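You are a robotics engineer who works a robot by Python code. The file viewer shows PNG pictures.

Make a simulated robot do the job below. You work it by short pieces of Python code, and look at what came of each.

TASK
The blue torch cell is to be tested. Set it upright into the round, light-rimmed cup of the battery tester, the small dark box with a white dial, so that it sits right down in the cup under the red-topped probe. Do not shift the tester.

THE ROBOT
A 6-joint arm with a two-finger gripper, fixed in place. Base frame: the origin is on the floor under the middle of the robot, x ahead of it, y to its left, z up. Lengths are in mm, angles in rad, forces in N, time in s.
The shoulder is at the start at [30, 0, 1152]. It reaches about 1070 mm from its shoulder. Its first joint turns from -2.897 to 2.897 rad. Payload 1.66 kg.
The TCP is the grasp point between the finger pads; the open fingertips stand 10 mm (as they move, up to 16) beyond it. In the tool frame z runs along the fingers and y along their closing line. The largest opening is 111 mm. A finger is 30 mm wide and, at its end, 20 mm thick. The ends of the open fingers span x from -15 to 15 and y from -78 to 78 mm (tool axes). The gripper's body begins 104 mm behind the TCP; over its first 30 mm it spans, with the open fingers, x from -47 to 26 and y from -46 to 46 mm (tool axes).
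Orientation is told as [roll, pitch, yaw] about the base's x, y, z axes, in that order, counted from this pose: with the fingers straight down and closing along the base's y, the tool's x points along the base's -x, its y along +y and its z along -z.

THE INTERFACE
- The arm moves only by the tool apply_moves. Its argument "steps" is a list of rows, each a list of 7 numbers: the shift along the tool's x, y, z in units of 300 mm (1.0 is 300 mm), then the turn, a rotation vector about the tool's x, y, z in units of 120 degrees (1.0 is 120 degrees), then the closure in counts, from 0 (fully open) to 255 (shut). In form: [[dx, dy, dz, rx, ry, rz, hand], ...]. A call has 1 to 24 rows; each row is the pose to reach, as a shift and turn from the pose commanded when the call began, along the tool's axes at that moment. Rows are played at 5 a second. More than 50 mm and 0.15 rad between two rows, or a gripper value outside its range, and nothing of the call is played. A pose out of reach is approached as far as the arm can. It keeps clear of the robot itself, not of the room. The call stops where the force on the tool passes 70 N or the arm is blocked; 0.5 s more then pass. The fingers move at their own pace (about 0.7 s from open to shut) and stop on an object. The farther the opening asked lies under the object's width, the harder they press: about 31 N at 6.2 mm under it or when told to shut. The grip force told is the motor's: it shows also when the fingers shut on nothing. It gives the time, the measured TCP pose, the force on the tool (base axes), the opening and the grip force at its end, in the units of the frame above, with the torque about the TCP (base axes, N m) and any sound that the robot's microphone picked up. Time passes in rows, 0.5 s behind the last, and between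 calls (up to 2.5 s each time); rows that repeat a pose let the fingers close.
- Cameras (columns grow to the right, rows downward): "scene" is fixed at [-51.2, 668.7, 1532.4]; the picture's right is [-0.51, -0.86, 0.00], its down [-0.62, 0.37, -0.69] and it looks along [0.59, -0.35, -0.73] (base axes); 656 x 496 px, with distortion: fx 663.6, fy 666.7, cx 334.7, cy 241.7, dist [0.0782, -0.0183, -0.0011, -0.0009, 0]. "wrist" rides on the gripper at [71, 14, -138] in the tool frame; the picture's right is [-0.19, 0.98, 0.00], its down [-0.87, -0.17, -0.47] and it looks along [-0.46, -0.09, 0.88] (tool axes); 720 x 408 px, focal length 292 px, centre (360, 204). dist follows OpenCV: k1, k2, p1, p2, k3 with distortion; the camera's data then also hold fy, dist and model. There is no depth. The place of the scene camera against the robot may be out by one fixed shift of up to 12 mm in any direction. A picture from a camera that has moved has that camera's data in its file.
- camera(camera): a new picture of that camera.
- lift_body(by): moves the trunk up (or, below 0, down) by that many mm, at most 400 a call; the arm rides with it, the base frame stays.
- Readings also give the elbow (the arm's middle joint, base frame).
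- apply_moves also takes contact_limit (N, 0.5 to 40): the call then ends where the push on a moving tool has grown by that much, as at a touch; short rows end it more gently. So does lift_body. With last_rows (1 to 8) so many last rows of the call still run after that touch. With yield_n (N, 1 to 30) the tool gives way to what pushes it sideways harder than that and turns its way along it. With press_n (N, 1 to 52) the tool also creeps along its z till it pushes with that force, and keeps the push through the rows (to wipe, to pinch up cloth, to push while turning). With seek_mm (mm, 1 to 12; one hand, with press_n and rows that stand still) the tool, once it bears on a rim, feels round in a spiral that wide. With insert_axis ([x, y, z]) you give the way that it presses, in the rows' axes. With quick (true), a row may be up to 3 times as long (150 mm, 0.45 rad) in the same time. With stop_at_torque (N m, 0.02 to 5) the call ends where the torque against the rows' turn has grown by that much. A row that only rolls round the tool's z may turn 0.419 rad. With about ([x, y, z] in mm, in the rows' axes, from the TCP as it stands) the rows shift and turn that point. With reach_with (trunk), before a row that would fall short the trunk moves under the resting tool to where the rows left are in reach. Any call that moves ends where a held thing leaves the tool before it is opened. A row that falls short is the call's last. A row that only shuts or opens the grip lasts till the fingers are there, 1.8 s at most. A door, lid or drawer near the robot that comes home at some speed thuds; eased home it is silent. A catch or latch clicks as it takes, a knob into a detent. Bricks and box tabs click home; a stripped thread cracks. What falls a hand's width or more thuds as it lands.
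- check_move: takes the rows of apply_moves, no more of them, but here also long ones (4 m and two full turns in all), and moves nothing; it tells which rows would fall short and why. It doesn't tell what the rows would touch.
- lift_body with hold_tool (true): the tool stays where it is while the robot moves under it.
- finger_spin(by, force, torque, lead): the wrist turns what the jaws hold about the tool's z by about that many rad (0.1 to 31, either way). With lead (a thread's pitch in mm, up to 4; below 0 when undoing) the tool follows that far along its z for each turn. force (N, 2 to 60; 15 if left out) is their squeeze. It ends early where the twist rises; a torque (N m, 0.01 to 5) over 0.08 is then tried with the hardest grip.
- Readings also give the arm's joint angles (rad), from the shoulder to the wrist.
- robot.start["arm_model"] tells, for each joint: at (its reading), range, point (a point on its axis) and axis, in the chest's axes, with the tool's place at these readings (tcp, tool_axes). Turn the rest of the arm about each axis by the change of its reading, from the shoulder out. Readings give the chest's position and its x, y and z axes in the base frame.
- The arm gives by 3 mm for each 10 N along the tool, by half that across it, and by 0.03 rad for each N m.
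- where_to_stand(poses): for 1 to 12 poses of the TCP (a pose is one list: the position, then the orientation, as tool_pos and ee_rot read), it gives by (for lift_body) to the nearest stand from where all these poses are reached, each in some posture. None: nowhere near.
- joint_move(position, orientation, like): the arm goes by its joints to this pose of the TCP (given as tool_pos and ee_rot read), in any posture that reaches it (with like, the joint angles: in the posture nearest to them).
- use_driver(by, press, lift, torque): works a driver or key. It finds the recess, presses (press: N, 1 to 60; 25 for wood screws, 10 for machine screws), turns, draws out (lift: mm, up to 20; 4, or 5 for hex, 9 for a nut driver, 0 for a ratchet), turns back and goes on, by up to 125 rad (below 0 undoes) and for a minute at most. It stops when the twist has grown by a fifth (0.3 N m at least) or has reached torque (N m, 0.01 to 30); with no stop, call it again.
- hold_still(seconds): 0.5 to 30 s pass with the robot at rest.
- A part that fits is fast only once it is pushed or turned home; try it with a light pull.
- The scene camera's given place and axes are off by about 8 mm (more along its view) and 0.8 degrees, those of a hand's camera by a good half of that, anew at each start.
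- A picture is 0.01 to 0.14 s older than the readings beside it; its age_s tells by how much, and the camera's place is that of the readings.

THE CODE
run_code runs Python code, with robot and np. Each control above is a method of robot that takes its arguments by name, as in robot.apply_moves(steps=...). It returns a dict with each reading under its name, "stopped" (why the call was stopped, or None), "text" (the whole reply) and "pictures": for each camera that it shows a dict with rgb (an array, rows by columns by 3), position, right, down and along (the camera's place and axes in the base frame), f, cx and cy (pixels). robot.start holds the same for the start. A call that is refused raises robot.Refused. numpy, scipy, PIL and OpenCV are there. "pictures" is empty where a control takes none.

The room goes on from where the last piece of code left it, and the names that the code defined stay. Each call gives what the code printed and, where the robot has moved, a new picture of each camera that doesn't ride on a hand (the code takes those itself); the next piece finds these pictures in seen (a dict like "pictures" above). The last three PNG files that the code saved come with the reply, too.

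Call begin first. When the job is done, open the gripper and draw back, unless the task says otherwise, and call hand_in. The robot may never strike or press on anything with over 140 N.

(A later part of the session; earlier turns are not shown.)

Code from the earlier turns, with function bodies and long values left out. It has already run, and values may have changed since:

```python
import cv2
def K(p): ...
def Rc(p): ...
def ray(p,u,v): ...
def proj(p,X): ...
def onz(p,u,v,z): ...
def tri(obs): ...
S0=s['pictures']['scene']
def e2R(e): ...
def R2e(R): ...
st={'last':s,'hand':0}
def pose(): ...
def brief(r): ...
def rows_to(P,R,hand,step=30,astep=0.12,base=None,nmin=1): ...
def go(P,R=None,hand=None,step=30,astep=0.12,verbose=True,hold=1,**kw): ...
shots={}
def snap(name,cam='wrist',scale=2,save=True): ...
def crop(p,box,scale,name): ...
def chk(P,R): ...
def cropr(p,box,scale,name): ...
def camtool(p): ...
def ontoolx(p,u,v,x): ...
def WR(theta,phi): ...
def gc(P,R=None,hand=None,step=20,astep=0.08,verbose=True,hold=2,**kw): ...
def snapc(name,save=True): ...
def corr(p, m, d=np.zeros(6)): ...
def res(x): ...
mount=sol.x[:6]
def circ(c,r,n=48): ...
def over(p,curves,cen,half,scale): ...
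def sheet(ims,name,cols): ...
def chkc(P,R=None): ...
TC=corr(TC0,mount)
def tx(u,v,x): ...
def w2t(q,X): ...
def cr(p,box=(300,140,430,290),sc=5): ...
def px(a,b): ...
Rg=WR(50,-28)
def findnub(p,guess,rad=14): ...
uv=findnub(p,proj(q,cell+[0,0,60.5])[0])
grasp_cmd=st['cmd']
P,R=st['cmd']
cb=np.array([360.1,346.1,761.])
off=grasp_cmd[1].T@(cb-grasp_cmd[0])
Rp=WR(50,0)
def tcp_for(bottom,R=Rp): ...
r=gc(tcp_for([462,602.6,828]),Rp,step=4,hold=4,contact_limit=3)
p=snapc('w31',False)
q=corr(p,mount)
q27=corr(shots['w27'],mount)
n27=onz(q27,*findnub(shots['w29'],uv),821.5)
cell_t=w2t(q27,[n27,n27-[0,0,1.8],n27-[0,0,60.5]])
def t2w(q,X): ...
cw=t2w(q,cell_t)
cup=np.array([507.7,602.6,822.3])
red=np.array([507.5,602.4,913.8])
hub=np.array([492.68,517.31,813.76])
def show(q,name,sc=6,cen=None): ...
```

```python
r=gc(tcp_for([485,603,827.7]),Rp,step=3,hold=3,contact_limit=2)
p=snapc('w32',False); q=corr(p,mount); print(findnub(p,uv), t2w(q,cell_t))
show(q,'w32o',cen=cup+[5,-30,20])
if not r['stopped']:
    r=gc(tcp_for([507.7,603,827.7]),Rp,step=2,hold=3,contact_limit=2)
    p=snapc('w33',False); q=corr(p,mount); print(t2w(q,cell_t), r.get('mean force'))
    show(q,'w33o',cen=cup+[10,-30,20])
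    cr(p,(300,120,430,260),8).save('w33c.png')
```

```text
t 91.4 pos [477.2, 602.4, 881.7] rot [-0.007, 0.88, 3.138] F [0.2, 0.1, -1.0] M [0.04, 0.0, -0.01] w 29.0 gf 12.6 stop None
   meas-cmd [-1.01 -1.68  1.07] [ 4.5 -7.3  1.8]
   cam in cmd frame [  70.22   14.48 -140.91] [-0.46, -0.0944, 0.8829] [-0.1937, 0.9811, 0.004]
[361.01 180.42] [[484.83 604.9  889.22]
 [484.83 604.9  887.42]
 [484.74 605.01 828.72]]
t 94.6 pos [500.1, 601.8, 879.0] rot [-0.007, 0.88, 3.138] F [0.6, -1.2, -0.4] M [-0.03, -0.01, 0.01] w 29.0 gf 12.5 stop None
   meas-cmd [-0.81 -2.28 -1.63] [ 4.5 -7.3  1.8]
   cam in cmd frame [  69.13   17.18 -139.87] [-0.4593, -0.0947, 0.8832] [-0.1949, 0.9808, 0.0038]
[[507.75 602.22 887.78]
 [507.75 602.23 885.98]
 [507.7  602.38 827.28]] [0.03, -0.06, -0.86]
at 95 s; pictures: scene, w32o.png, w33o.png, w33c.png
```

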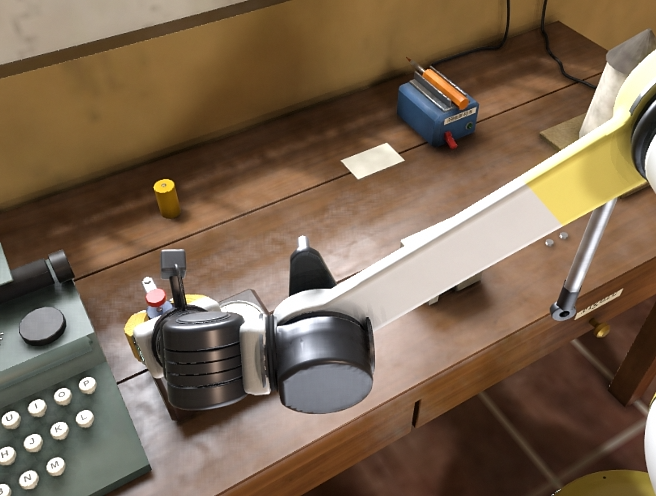

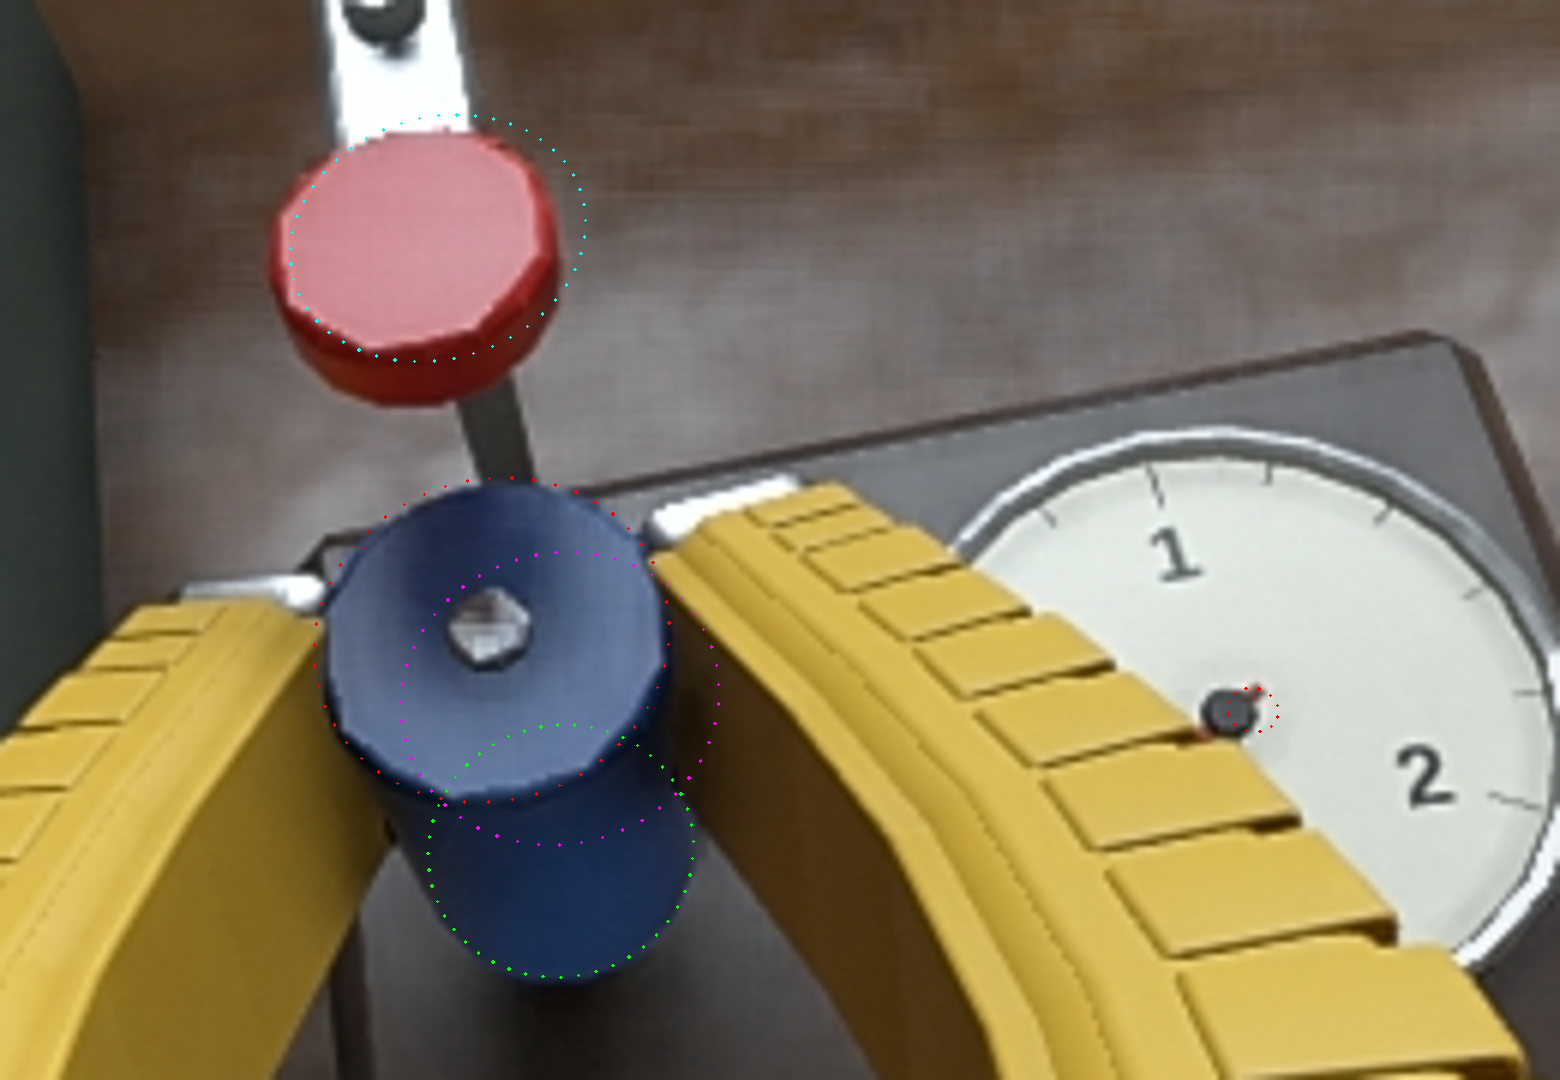

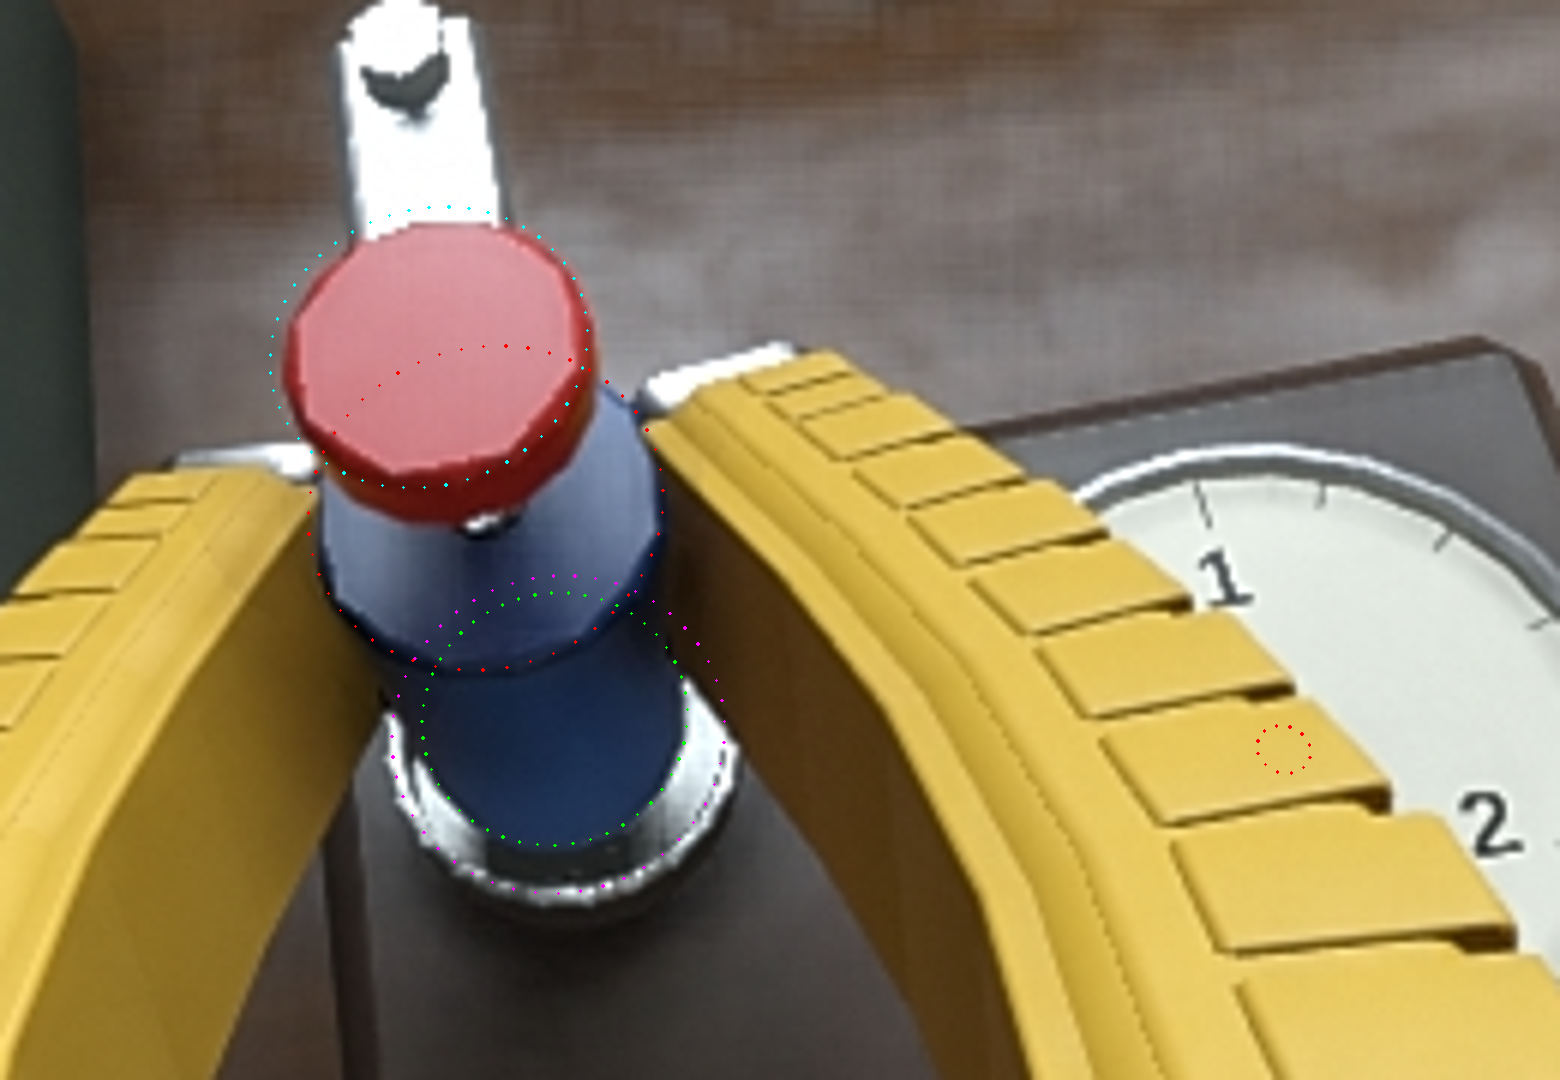

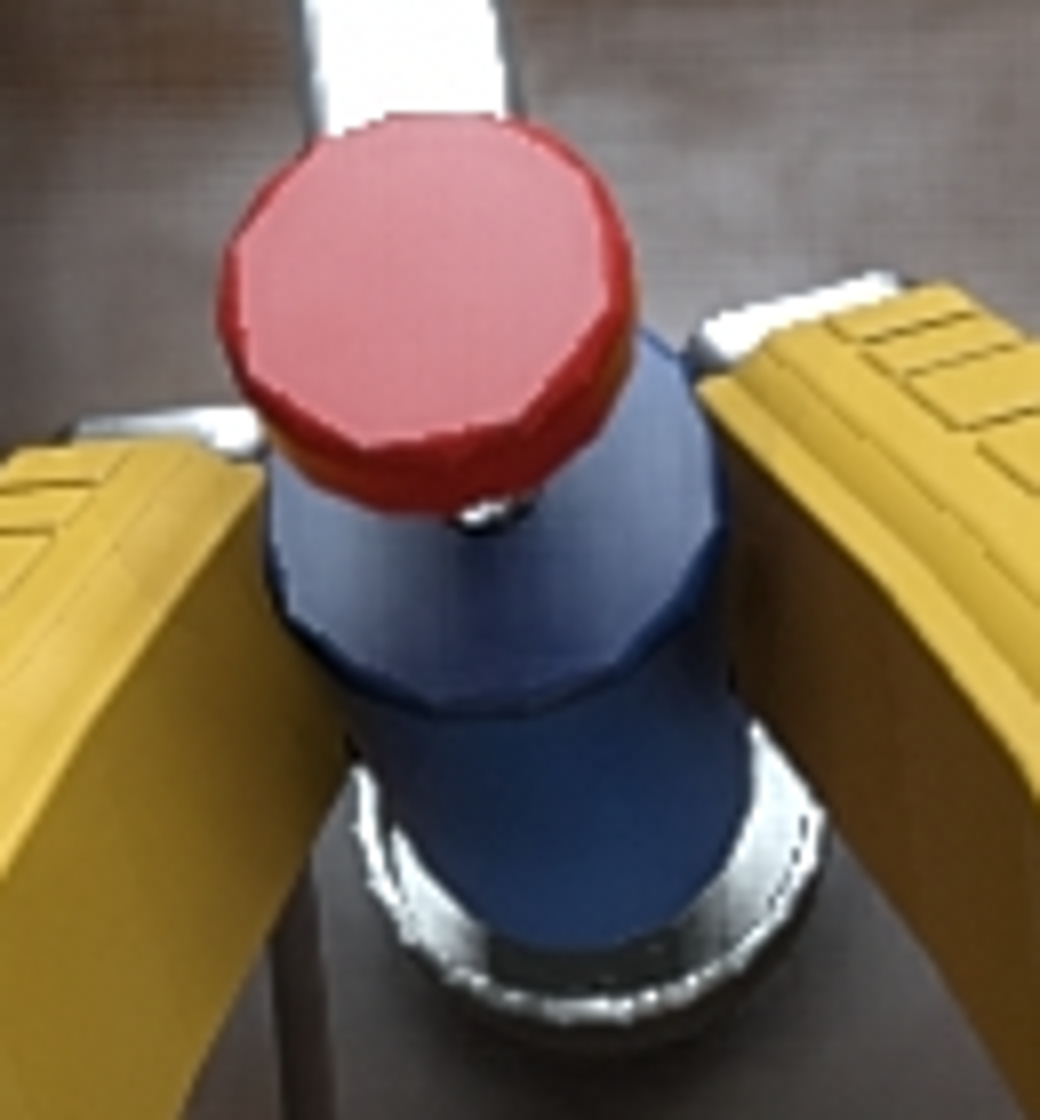

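```python
r=gc(tcp_for([507.2,602.3,826]),Rp,step=1,hold=1,contact_limit=2,verbose=False)
if not r['stopped']:
    r=gc(tcp_for([507.2,602.3,818]),Rp,step=1,hold=4,contact_limit=2)
p=snapc('w34',False); q=corr(p,mount); print(t2w(q,cell_t), r.get('mean force'))
cr(p,(300,110,430,260),7).save('w34c.png')
```

```text
t 98.0 pos [498.7, 601.6, 869.1] rot [-0.007, 0.878, 3.138] F [-0.1, 0.4, -1.9] M [0.03, 0.0, 0.01] w 29.0 gf 12.2 stop None
   meas-cmd [-1.71 -1.78 -1.83] [ 4.5 -5.3  1.8]
   cam in cmd frame [  69.43   15.28 -139.21] [-0.4585, -0.0933, 0.8838] [-0.1932, 0.9812, 0.0033]
[[508.08 603.23 877.92]
 [508.08 603.23 876.12]
 [508.09 603.27 817.42]] [-0.09, 0.06, -1.26]
at 98 s; pictures: scene, w34c.png
```

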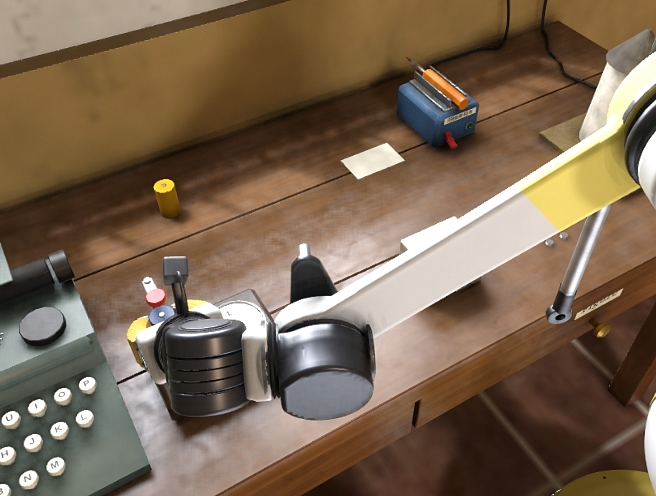

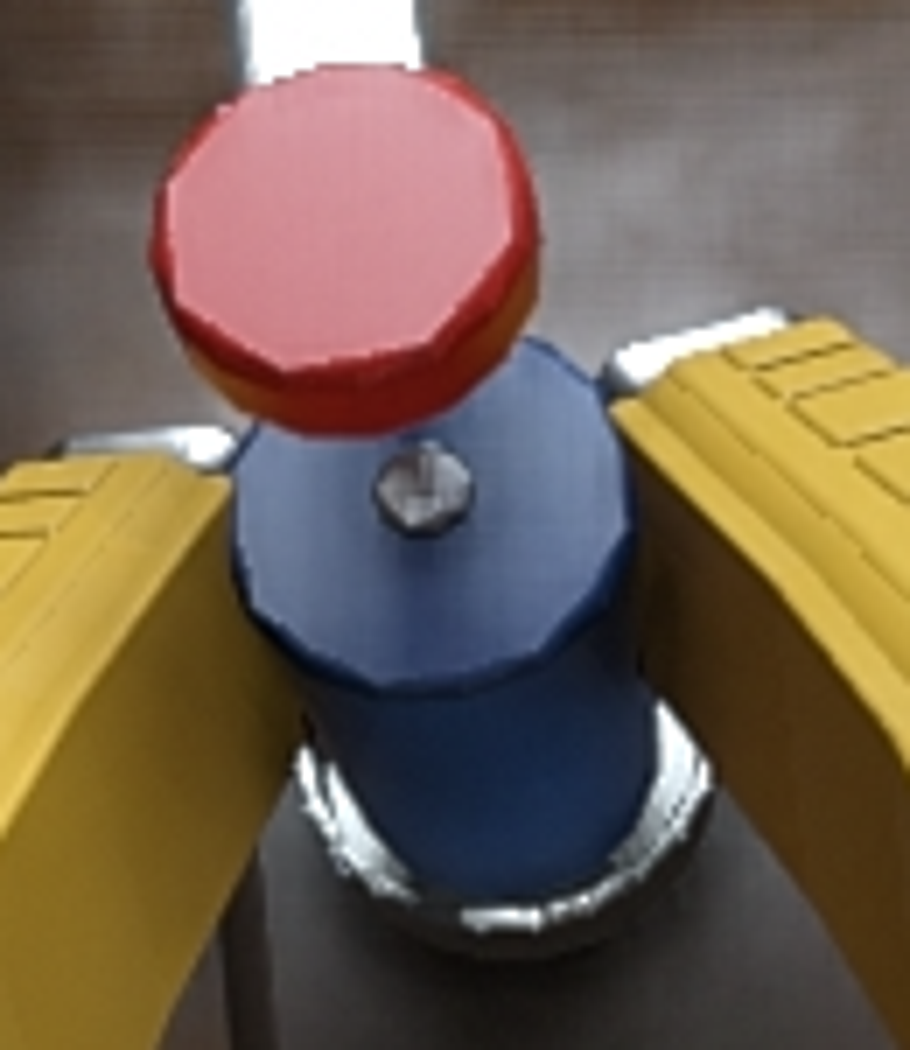

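```python
for z in (815,813.5,812.5,811.5,810.5,809.5,808.5):
    r=gc(tcp_for([507.2,602.3,z]),Rp,step=1,hold=5,contact_limit=3,verbose=False)
    print(z,r['tool_pos'],r.get('mean force'),r['ft_force'],r['width'],r['grasp_force'],r['stopped'])
    f=r.get('mean force') or r['ft_force']
    if r['stopped'] or f[2]>0.3: break
p=snapc('w35',False); q=corr(p,mount); print(t2w(q,cell_t))
cr(p,(300,100,430,260),7).save('w35c.png')
```

```text
815 [498.5, 603.1, 867.1] [-0.05, -0.09, -1.23] [0.4, -0.2, -2.1] 29.0 12.0 None
813.5 [498.1, 602.2, 866.2] [0.55, 0.18, 0.79] [0.3, -0.3, 0.7] 29.0 13.1 None
   cam in cmd frame [  69.76   14.48 -141.31] [-0.4599, -0.0946, 0.8829] [-0.1929, 0.9812, 0.0047]
[[506.46 604.25 874.93]
 [506.46 604.25 873.13]
 [506.38 604.34 814.43]]
at 102 s; pictures: scene, w35c.png
```

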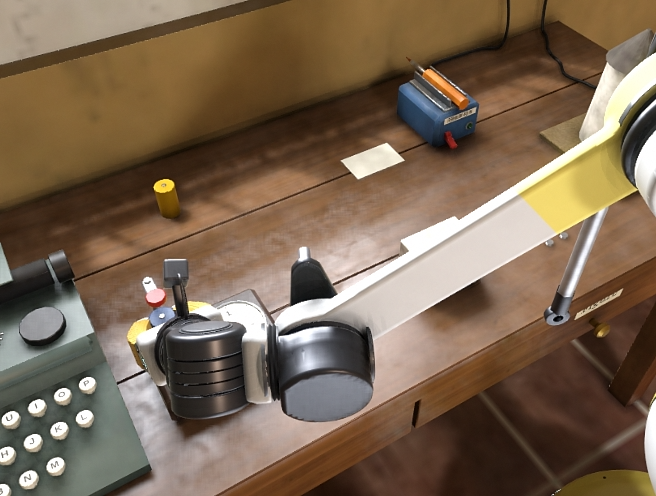

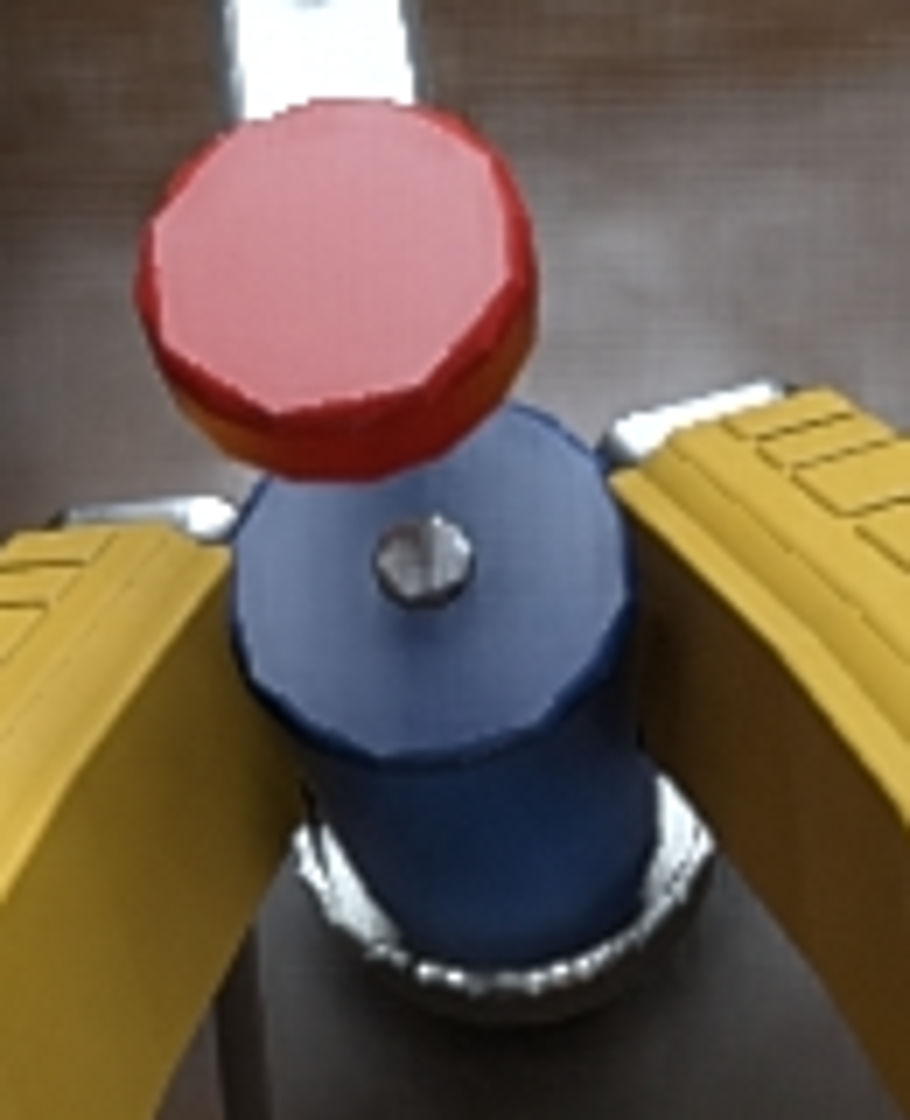

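```python
P,R=st['cmd']
gc(P,hand=178,hold=3)
gc(P,hand=130,hold=4); p=snapc('w36',False)
r=gc(P+[-45,0,10],step=5,hold=3,contact_limit=3)
p=snapc('w37')
sheet([cr(shots['w36'],(290,90,440,260),5),cr(shots['w37'],(290,40,440,210),5)],'cmp',2)
```

```text
t 103.0 pos [499.0, 601.3, 865.6] rot [-0.007, 0.88, 3.138] F [1.0, 0.3, -0.3] M [-0.01, 0.01, -0.03] w 34.1 gf 1.9 stop None
   meas-cmd [-1.41 -2.08 -0.83] [ 4.5 -7.3  1.8]
t 104.6 pos [499.0, 601.4, 865.6] rot [-0.007, 0.88, 3.138] F [0.0, 0.1, 0.6] M [-0.03, -0.02, 0.05] w 54.1 gf 1.5 stop None
   meas-cmd [-1.41 -1.98 -0.83] [ 4.5 -7.3  1.8]
   cam in cmd frame [  69.26   15.38 -139.72] [-0.4573, -0.0936, 0.8844] [-0.1943, 0.9809, 0.0034]
t 107.4 pos [454.3, 601.8, 876.1] rot [-0.007, 0.88, 3.138] F [0.9, -0.1, -0.2] M [0.03, 0.04, -0.01] w 54.1 gf 1.7 stop None
   meas-cmd [-1.11 -1.58 -0.33] [ 4.5 -7.3  1.8]
   cam in cmd frame [  68.94   14.58 -140.1 ] [-0.4597, -0.0937, 0.8831] [-0.192, 0.9814, 0.0042]
at 107 s; pictures: scene, w37.png, cmp.png
```

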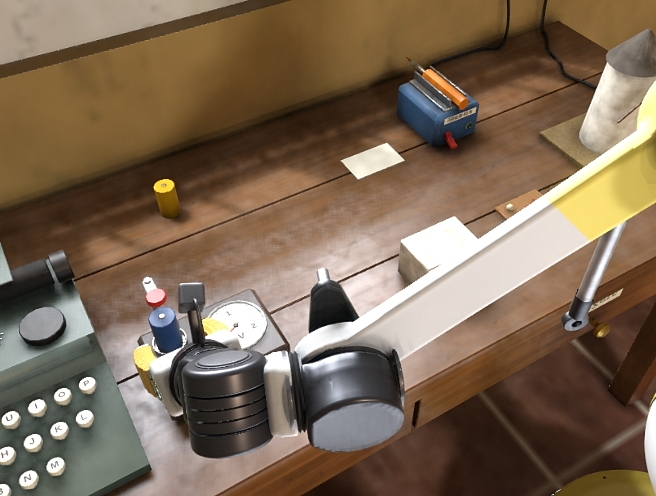

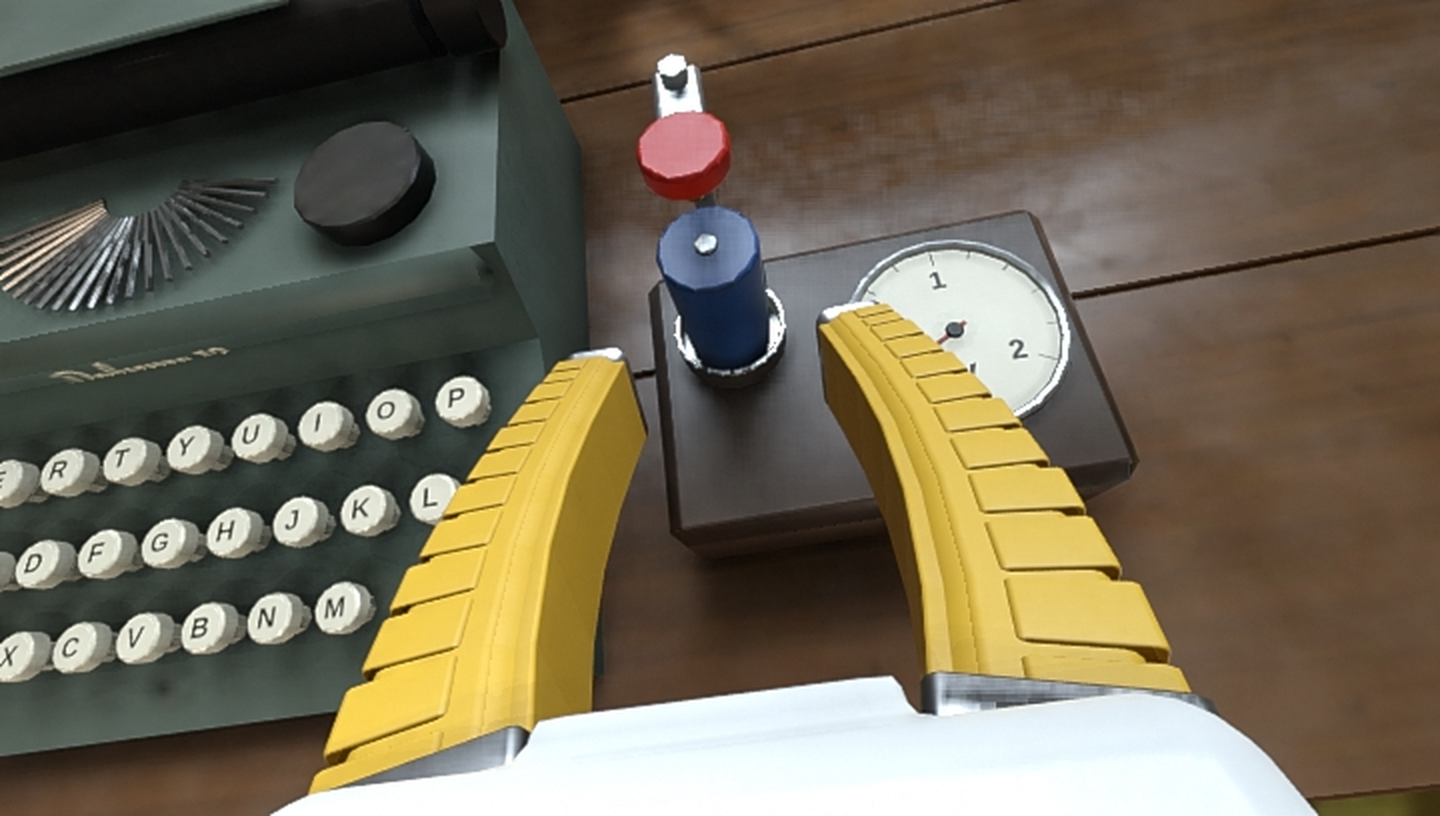

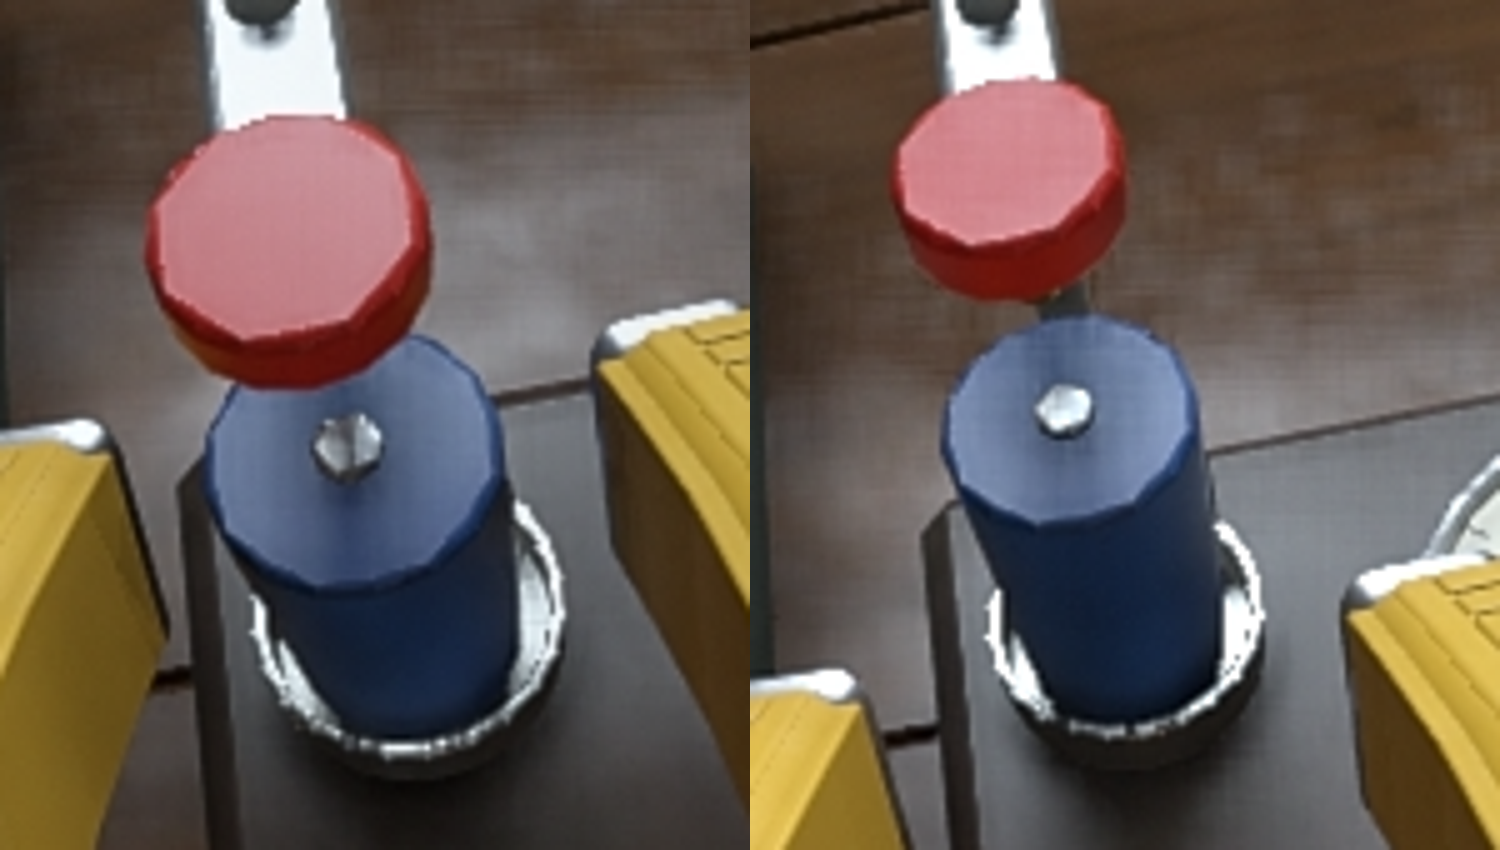

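```python
gc([390,560,960],step=15,hold=0,verbose=False)
r=gc([330,480,1040],WR(40,0),hand=0,step=20,hold=5)
r=robot.hold_still(seconds=2); st['last']=r
p=snapc('w38'); S=snap('sF','scene',save=False)
sheet([cr(S0,(120,260,310,430),4),cr(S,(120,260,310,430),4)],'cmp',2)
a=cv2.cvtColor(S0['rgb'],cv2.COLOR_RGB2GRAY).astype(np.float32); b=cv2.cvtColor(S['rgb'],cv2.COLOR_RGB2GRAY).astype(np.float32)
for nm,(x0,y0,x1,y1) in dict(dial=(200,295,272,355),yellow=(148,172,186,225),keys=(0,370,100,480)).items():
    print(nm,cv2.phaseCorrelate(a[y0:y1,x0:x1].copy(),b[y0:y1,x0:x1].copy()))
```

```text
t 112.0 pos [327.8, 477.9, 1037.6] rot [-0.001, 0.7, 3.143] F [-0.1, -0.1, 0.0] M [-0.03, -0.02, 0.0] w 110.7 gf 0.1 stop None
   meas-cmd [-2.2 -2.1 -2.4] [ 0.8 -1.9  2.1]
   cam in cmd frame [  67.91   17.4  -138.96] [-0.4614, -0.0905, 0.8826] [-0.19, 0.9818, 0.0013]
dial ((-0.0891726999036706, -0.10692659714029773), 0.5146145889052638)
yellow ((0.0669900961225629, 0.022178168541781673), 0.9922806525671923)
keys ((0.007512278187128629, -0.001760815581604902), 0.9899919599692026)
at 114 s; pictures: scene, w38.png, cmp.png
```

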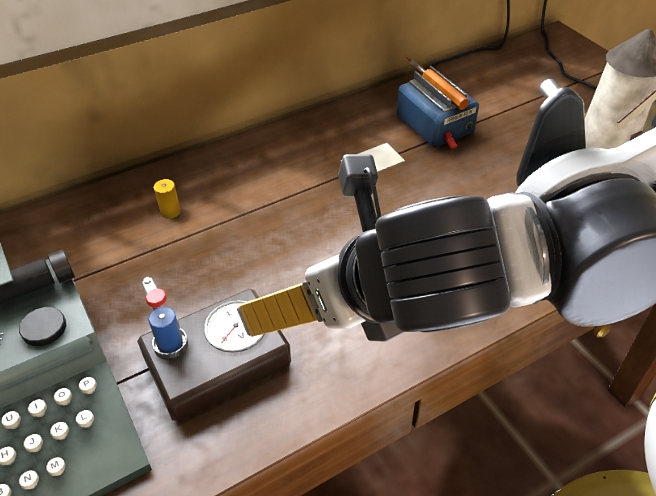

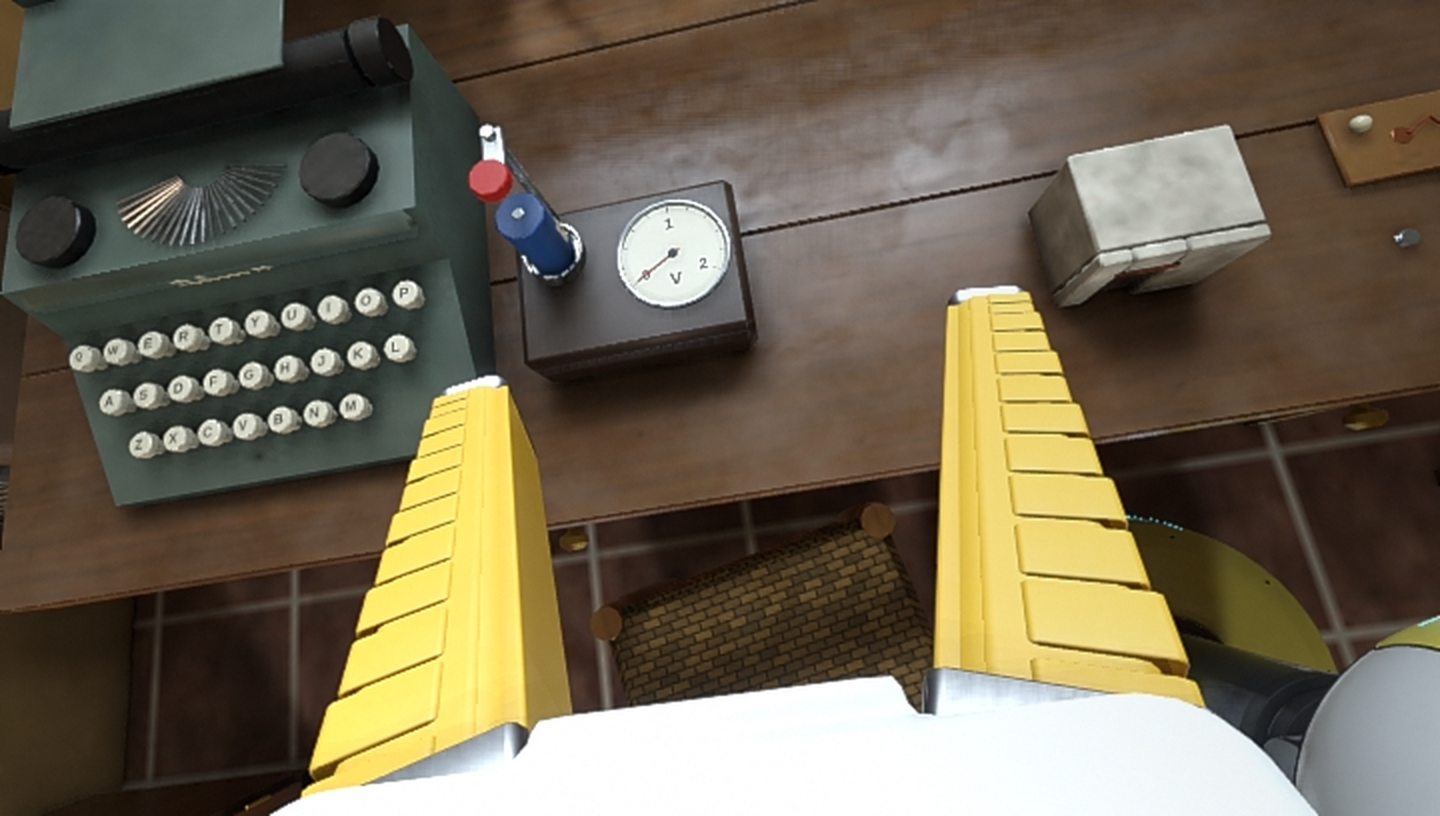

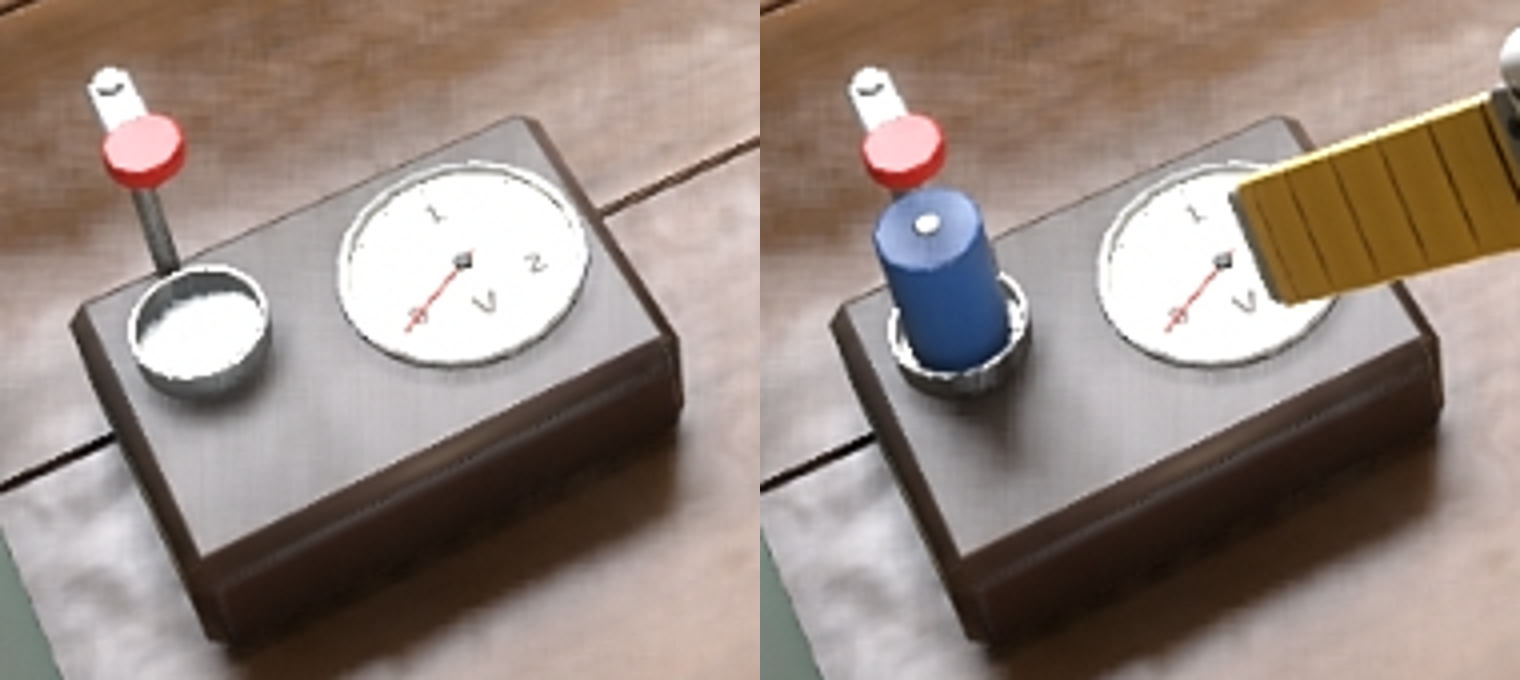

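Request:
hand_in()

```text
Handed in.
```

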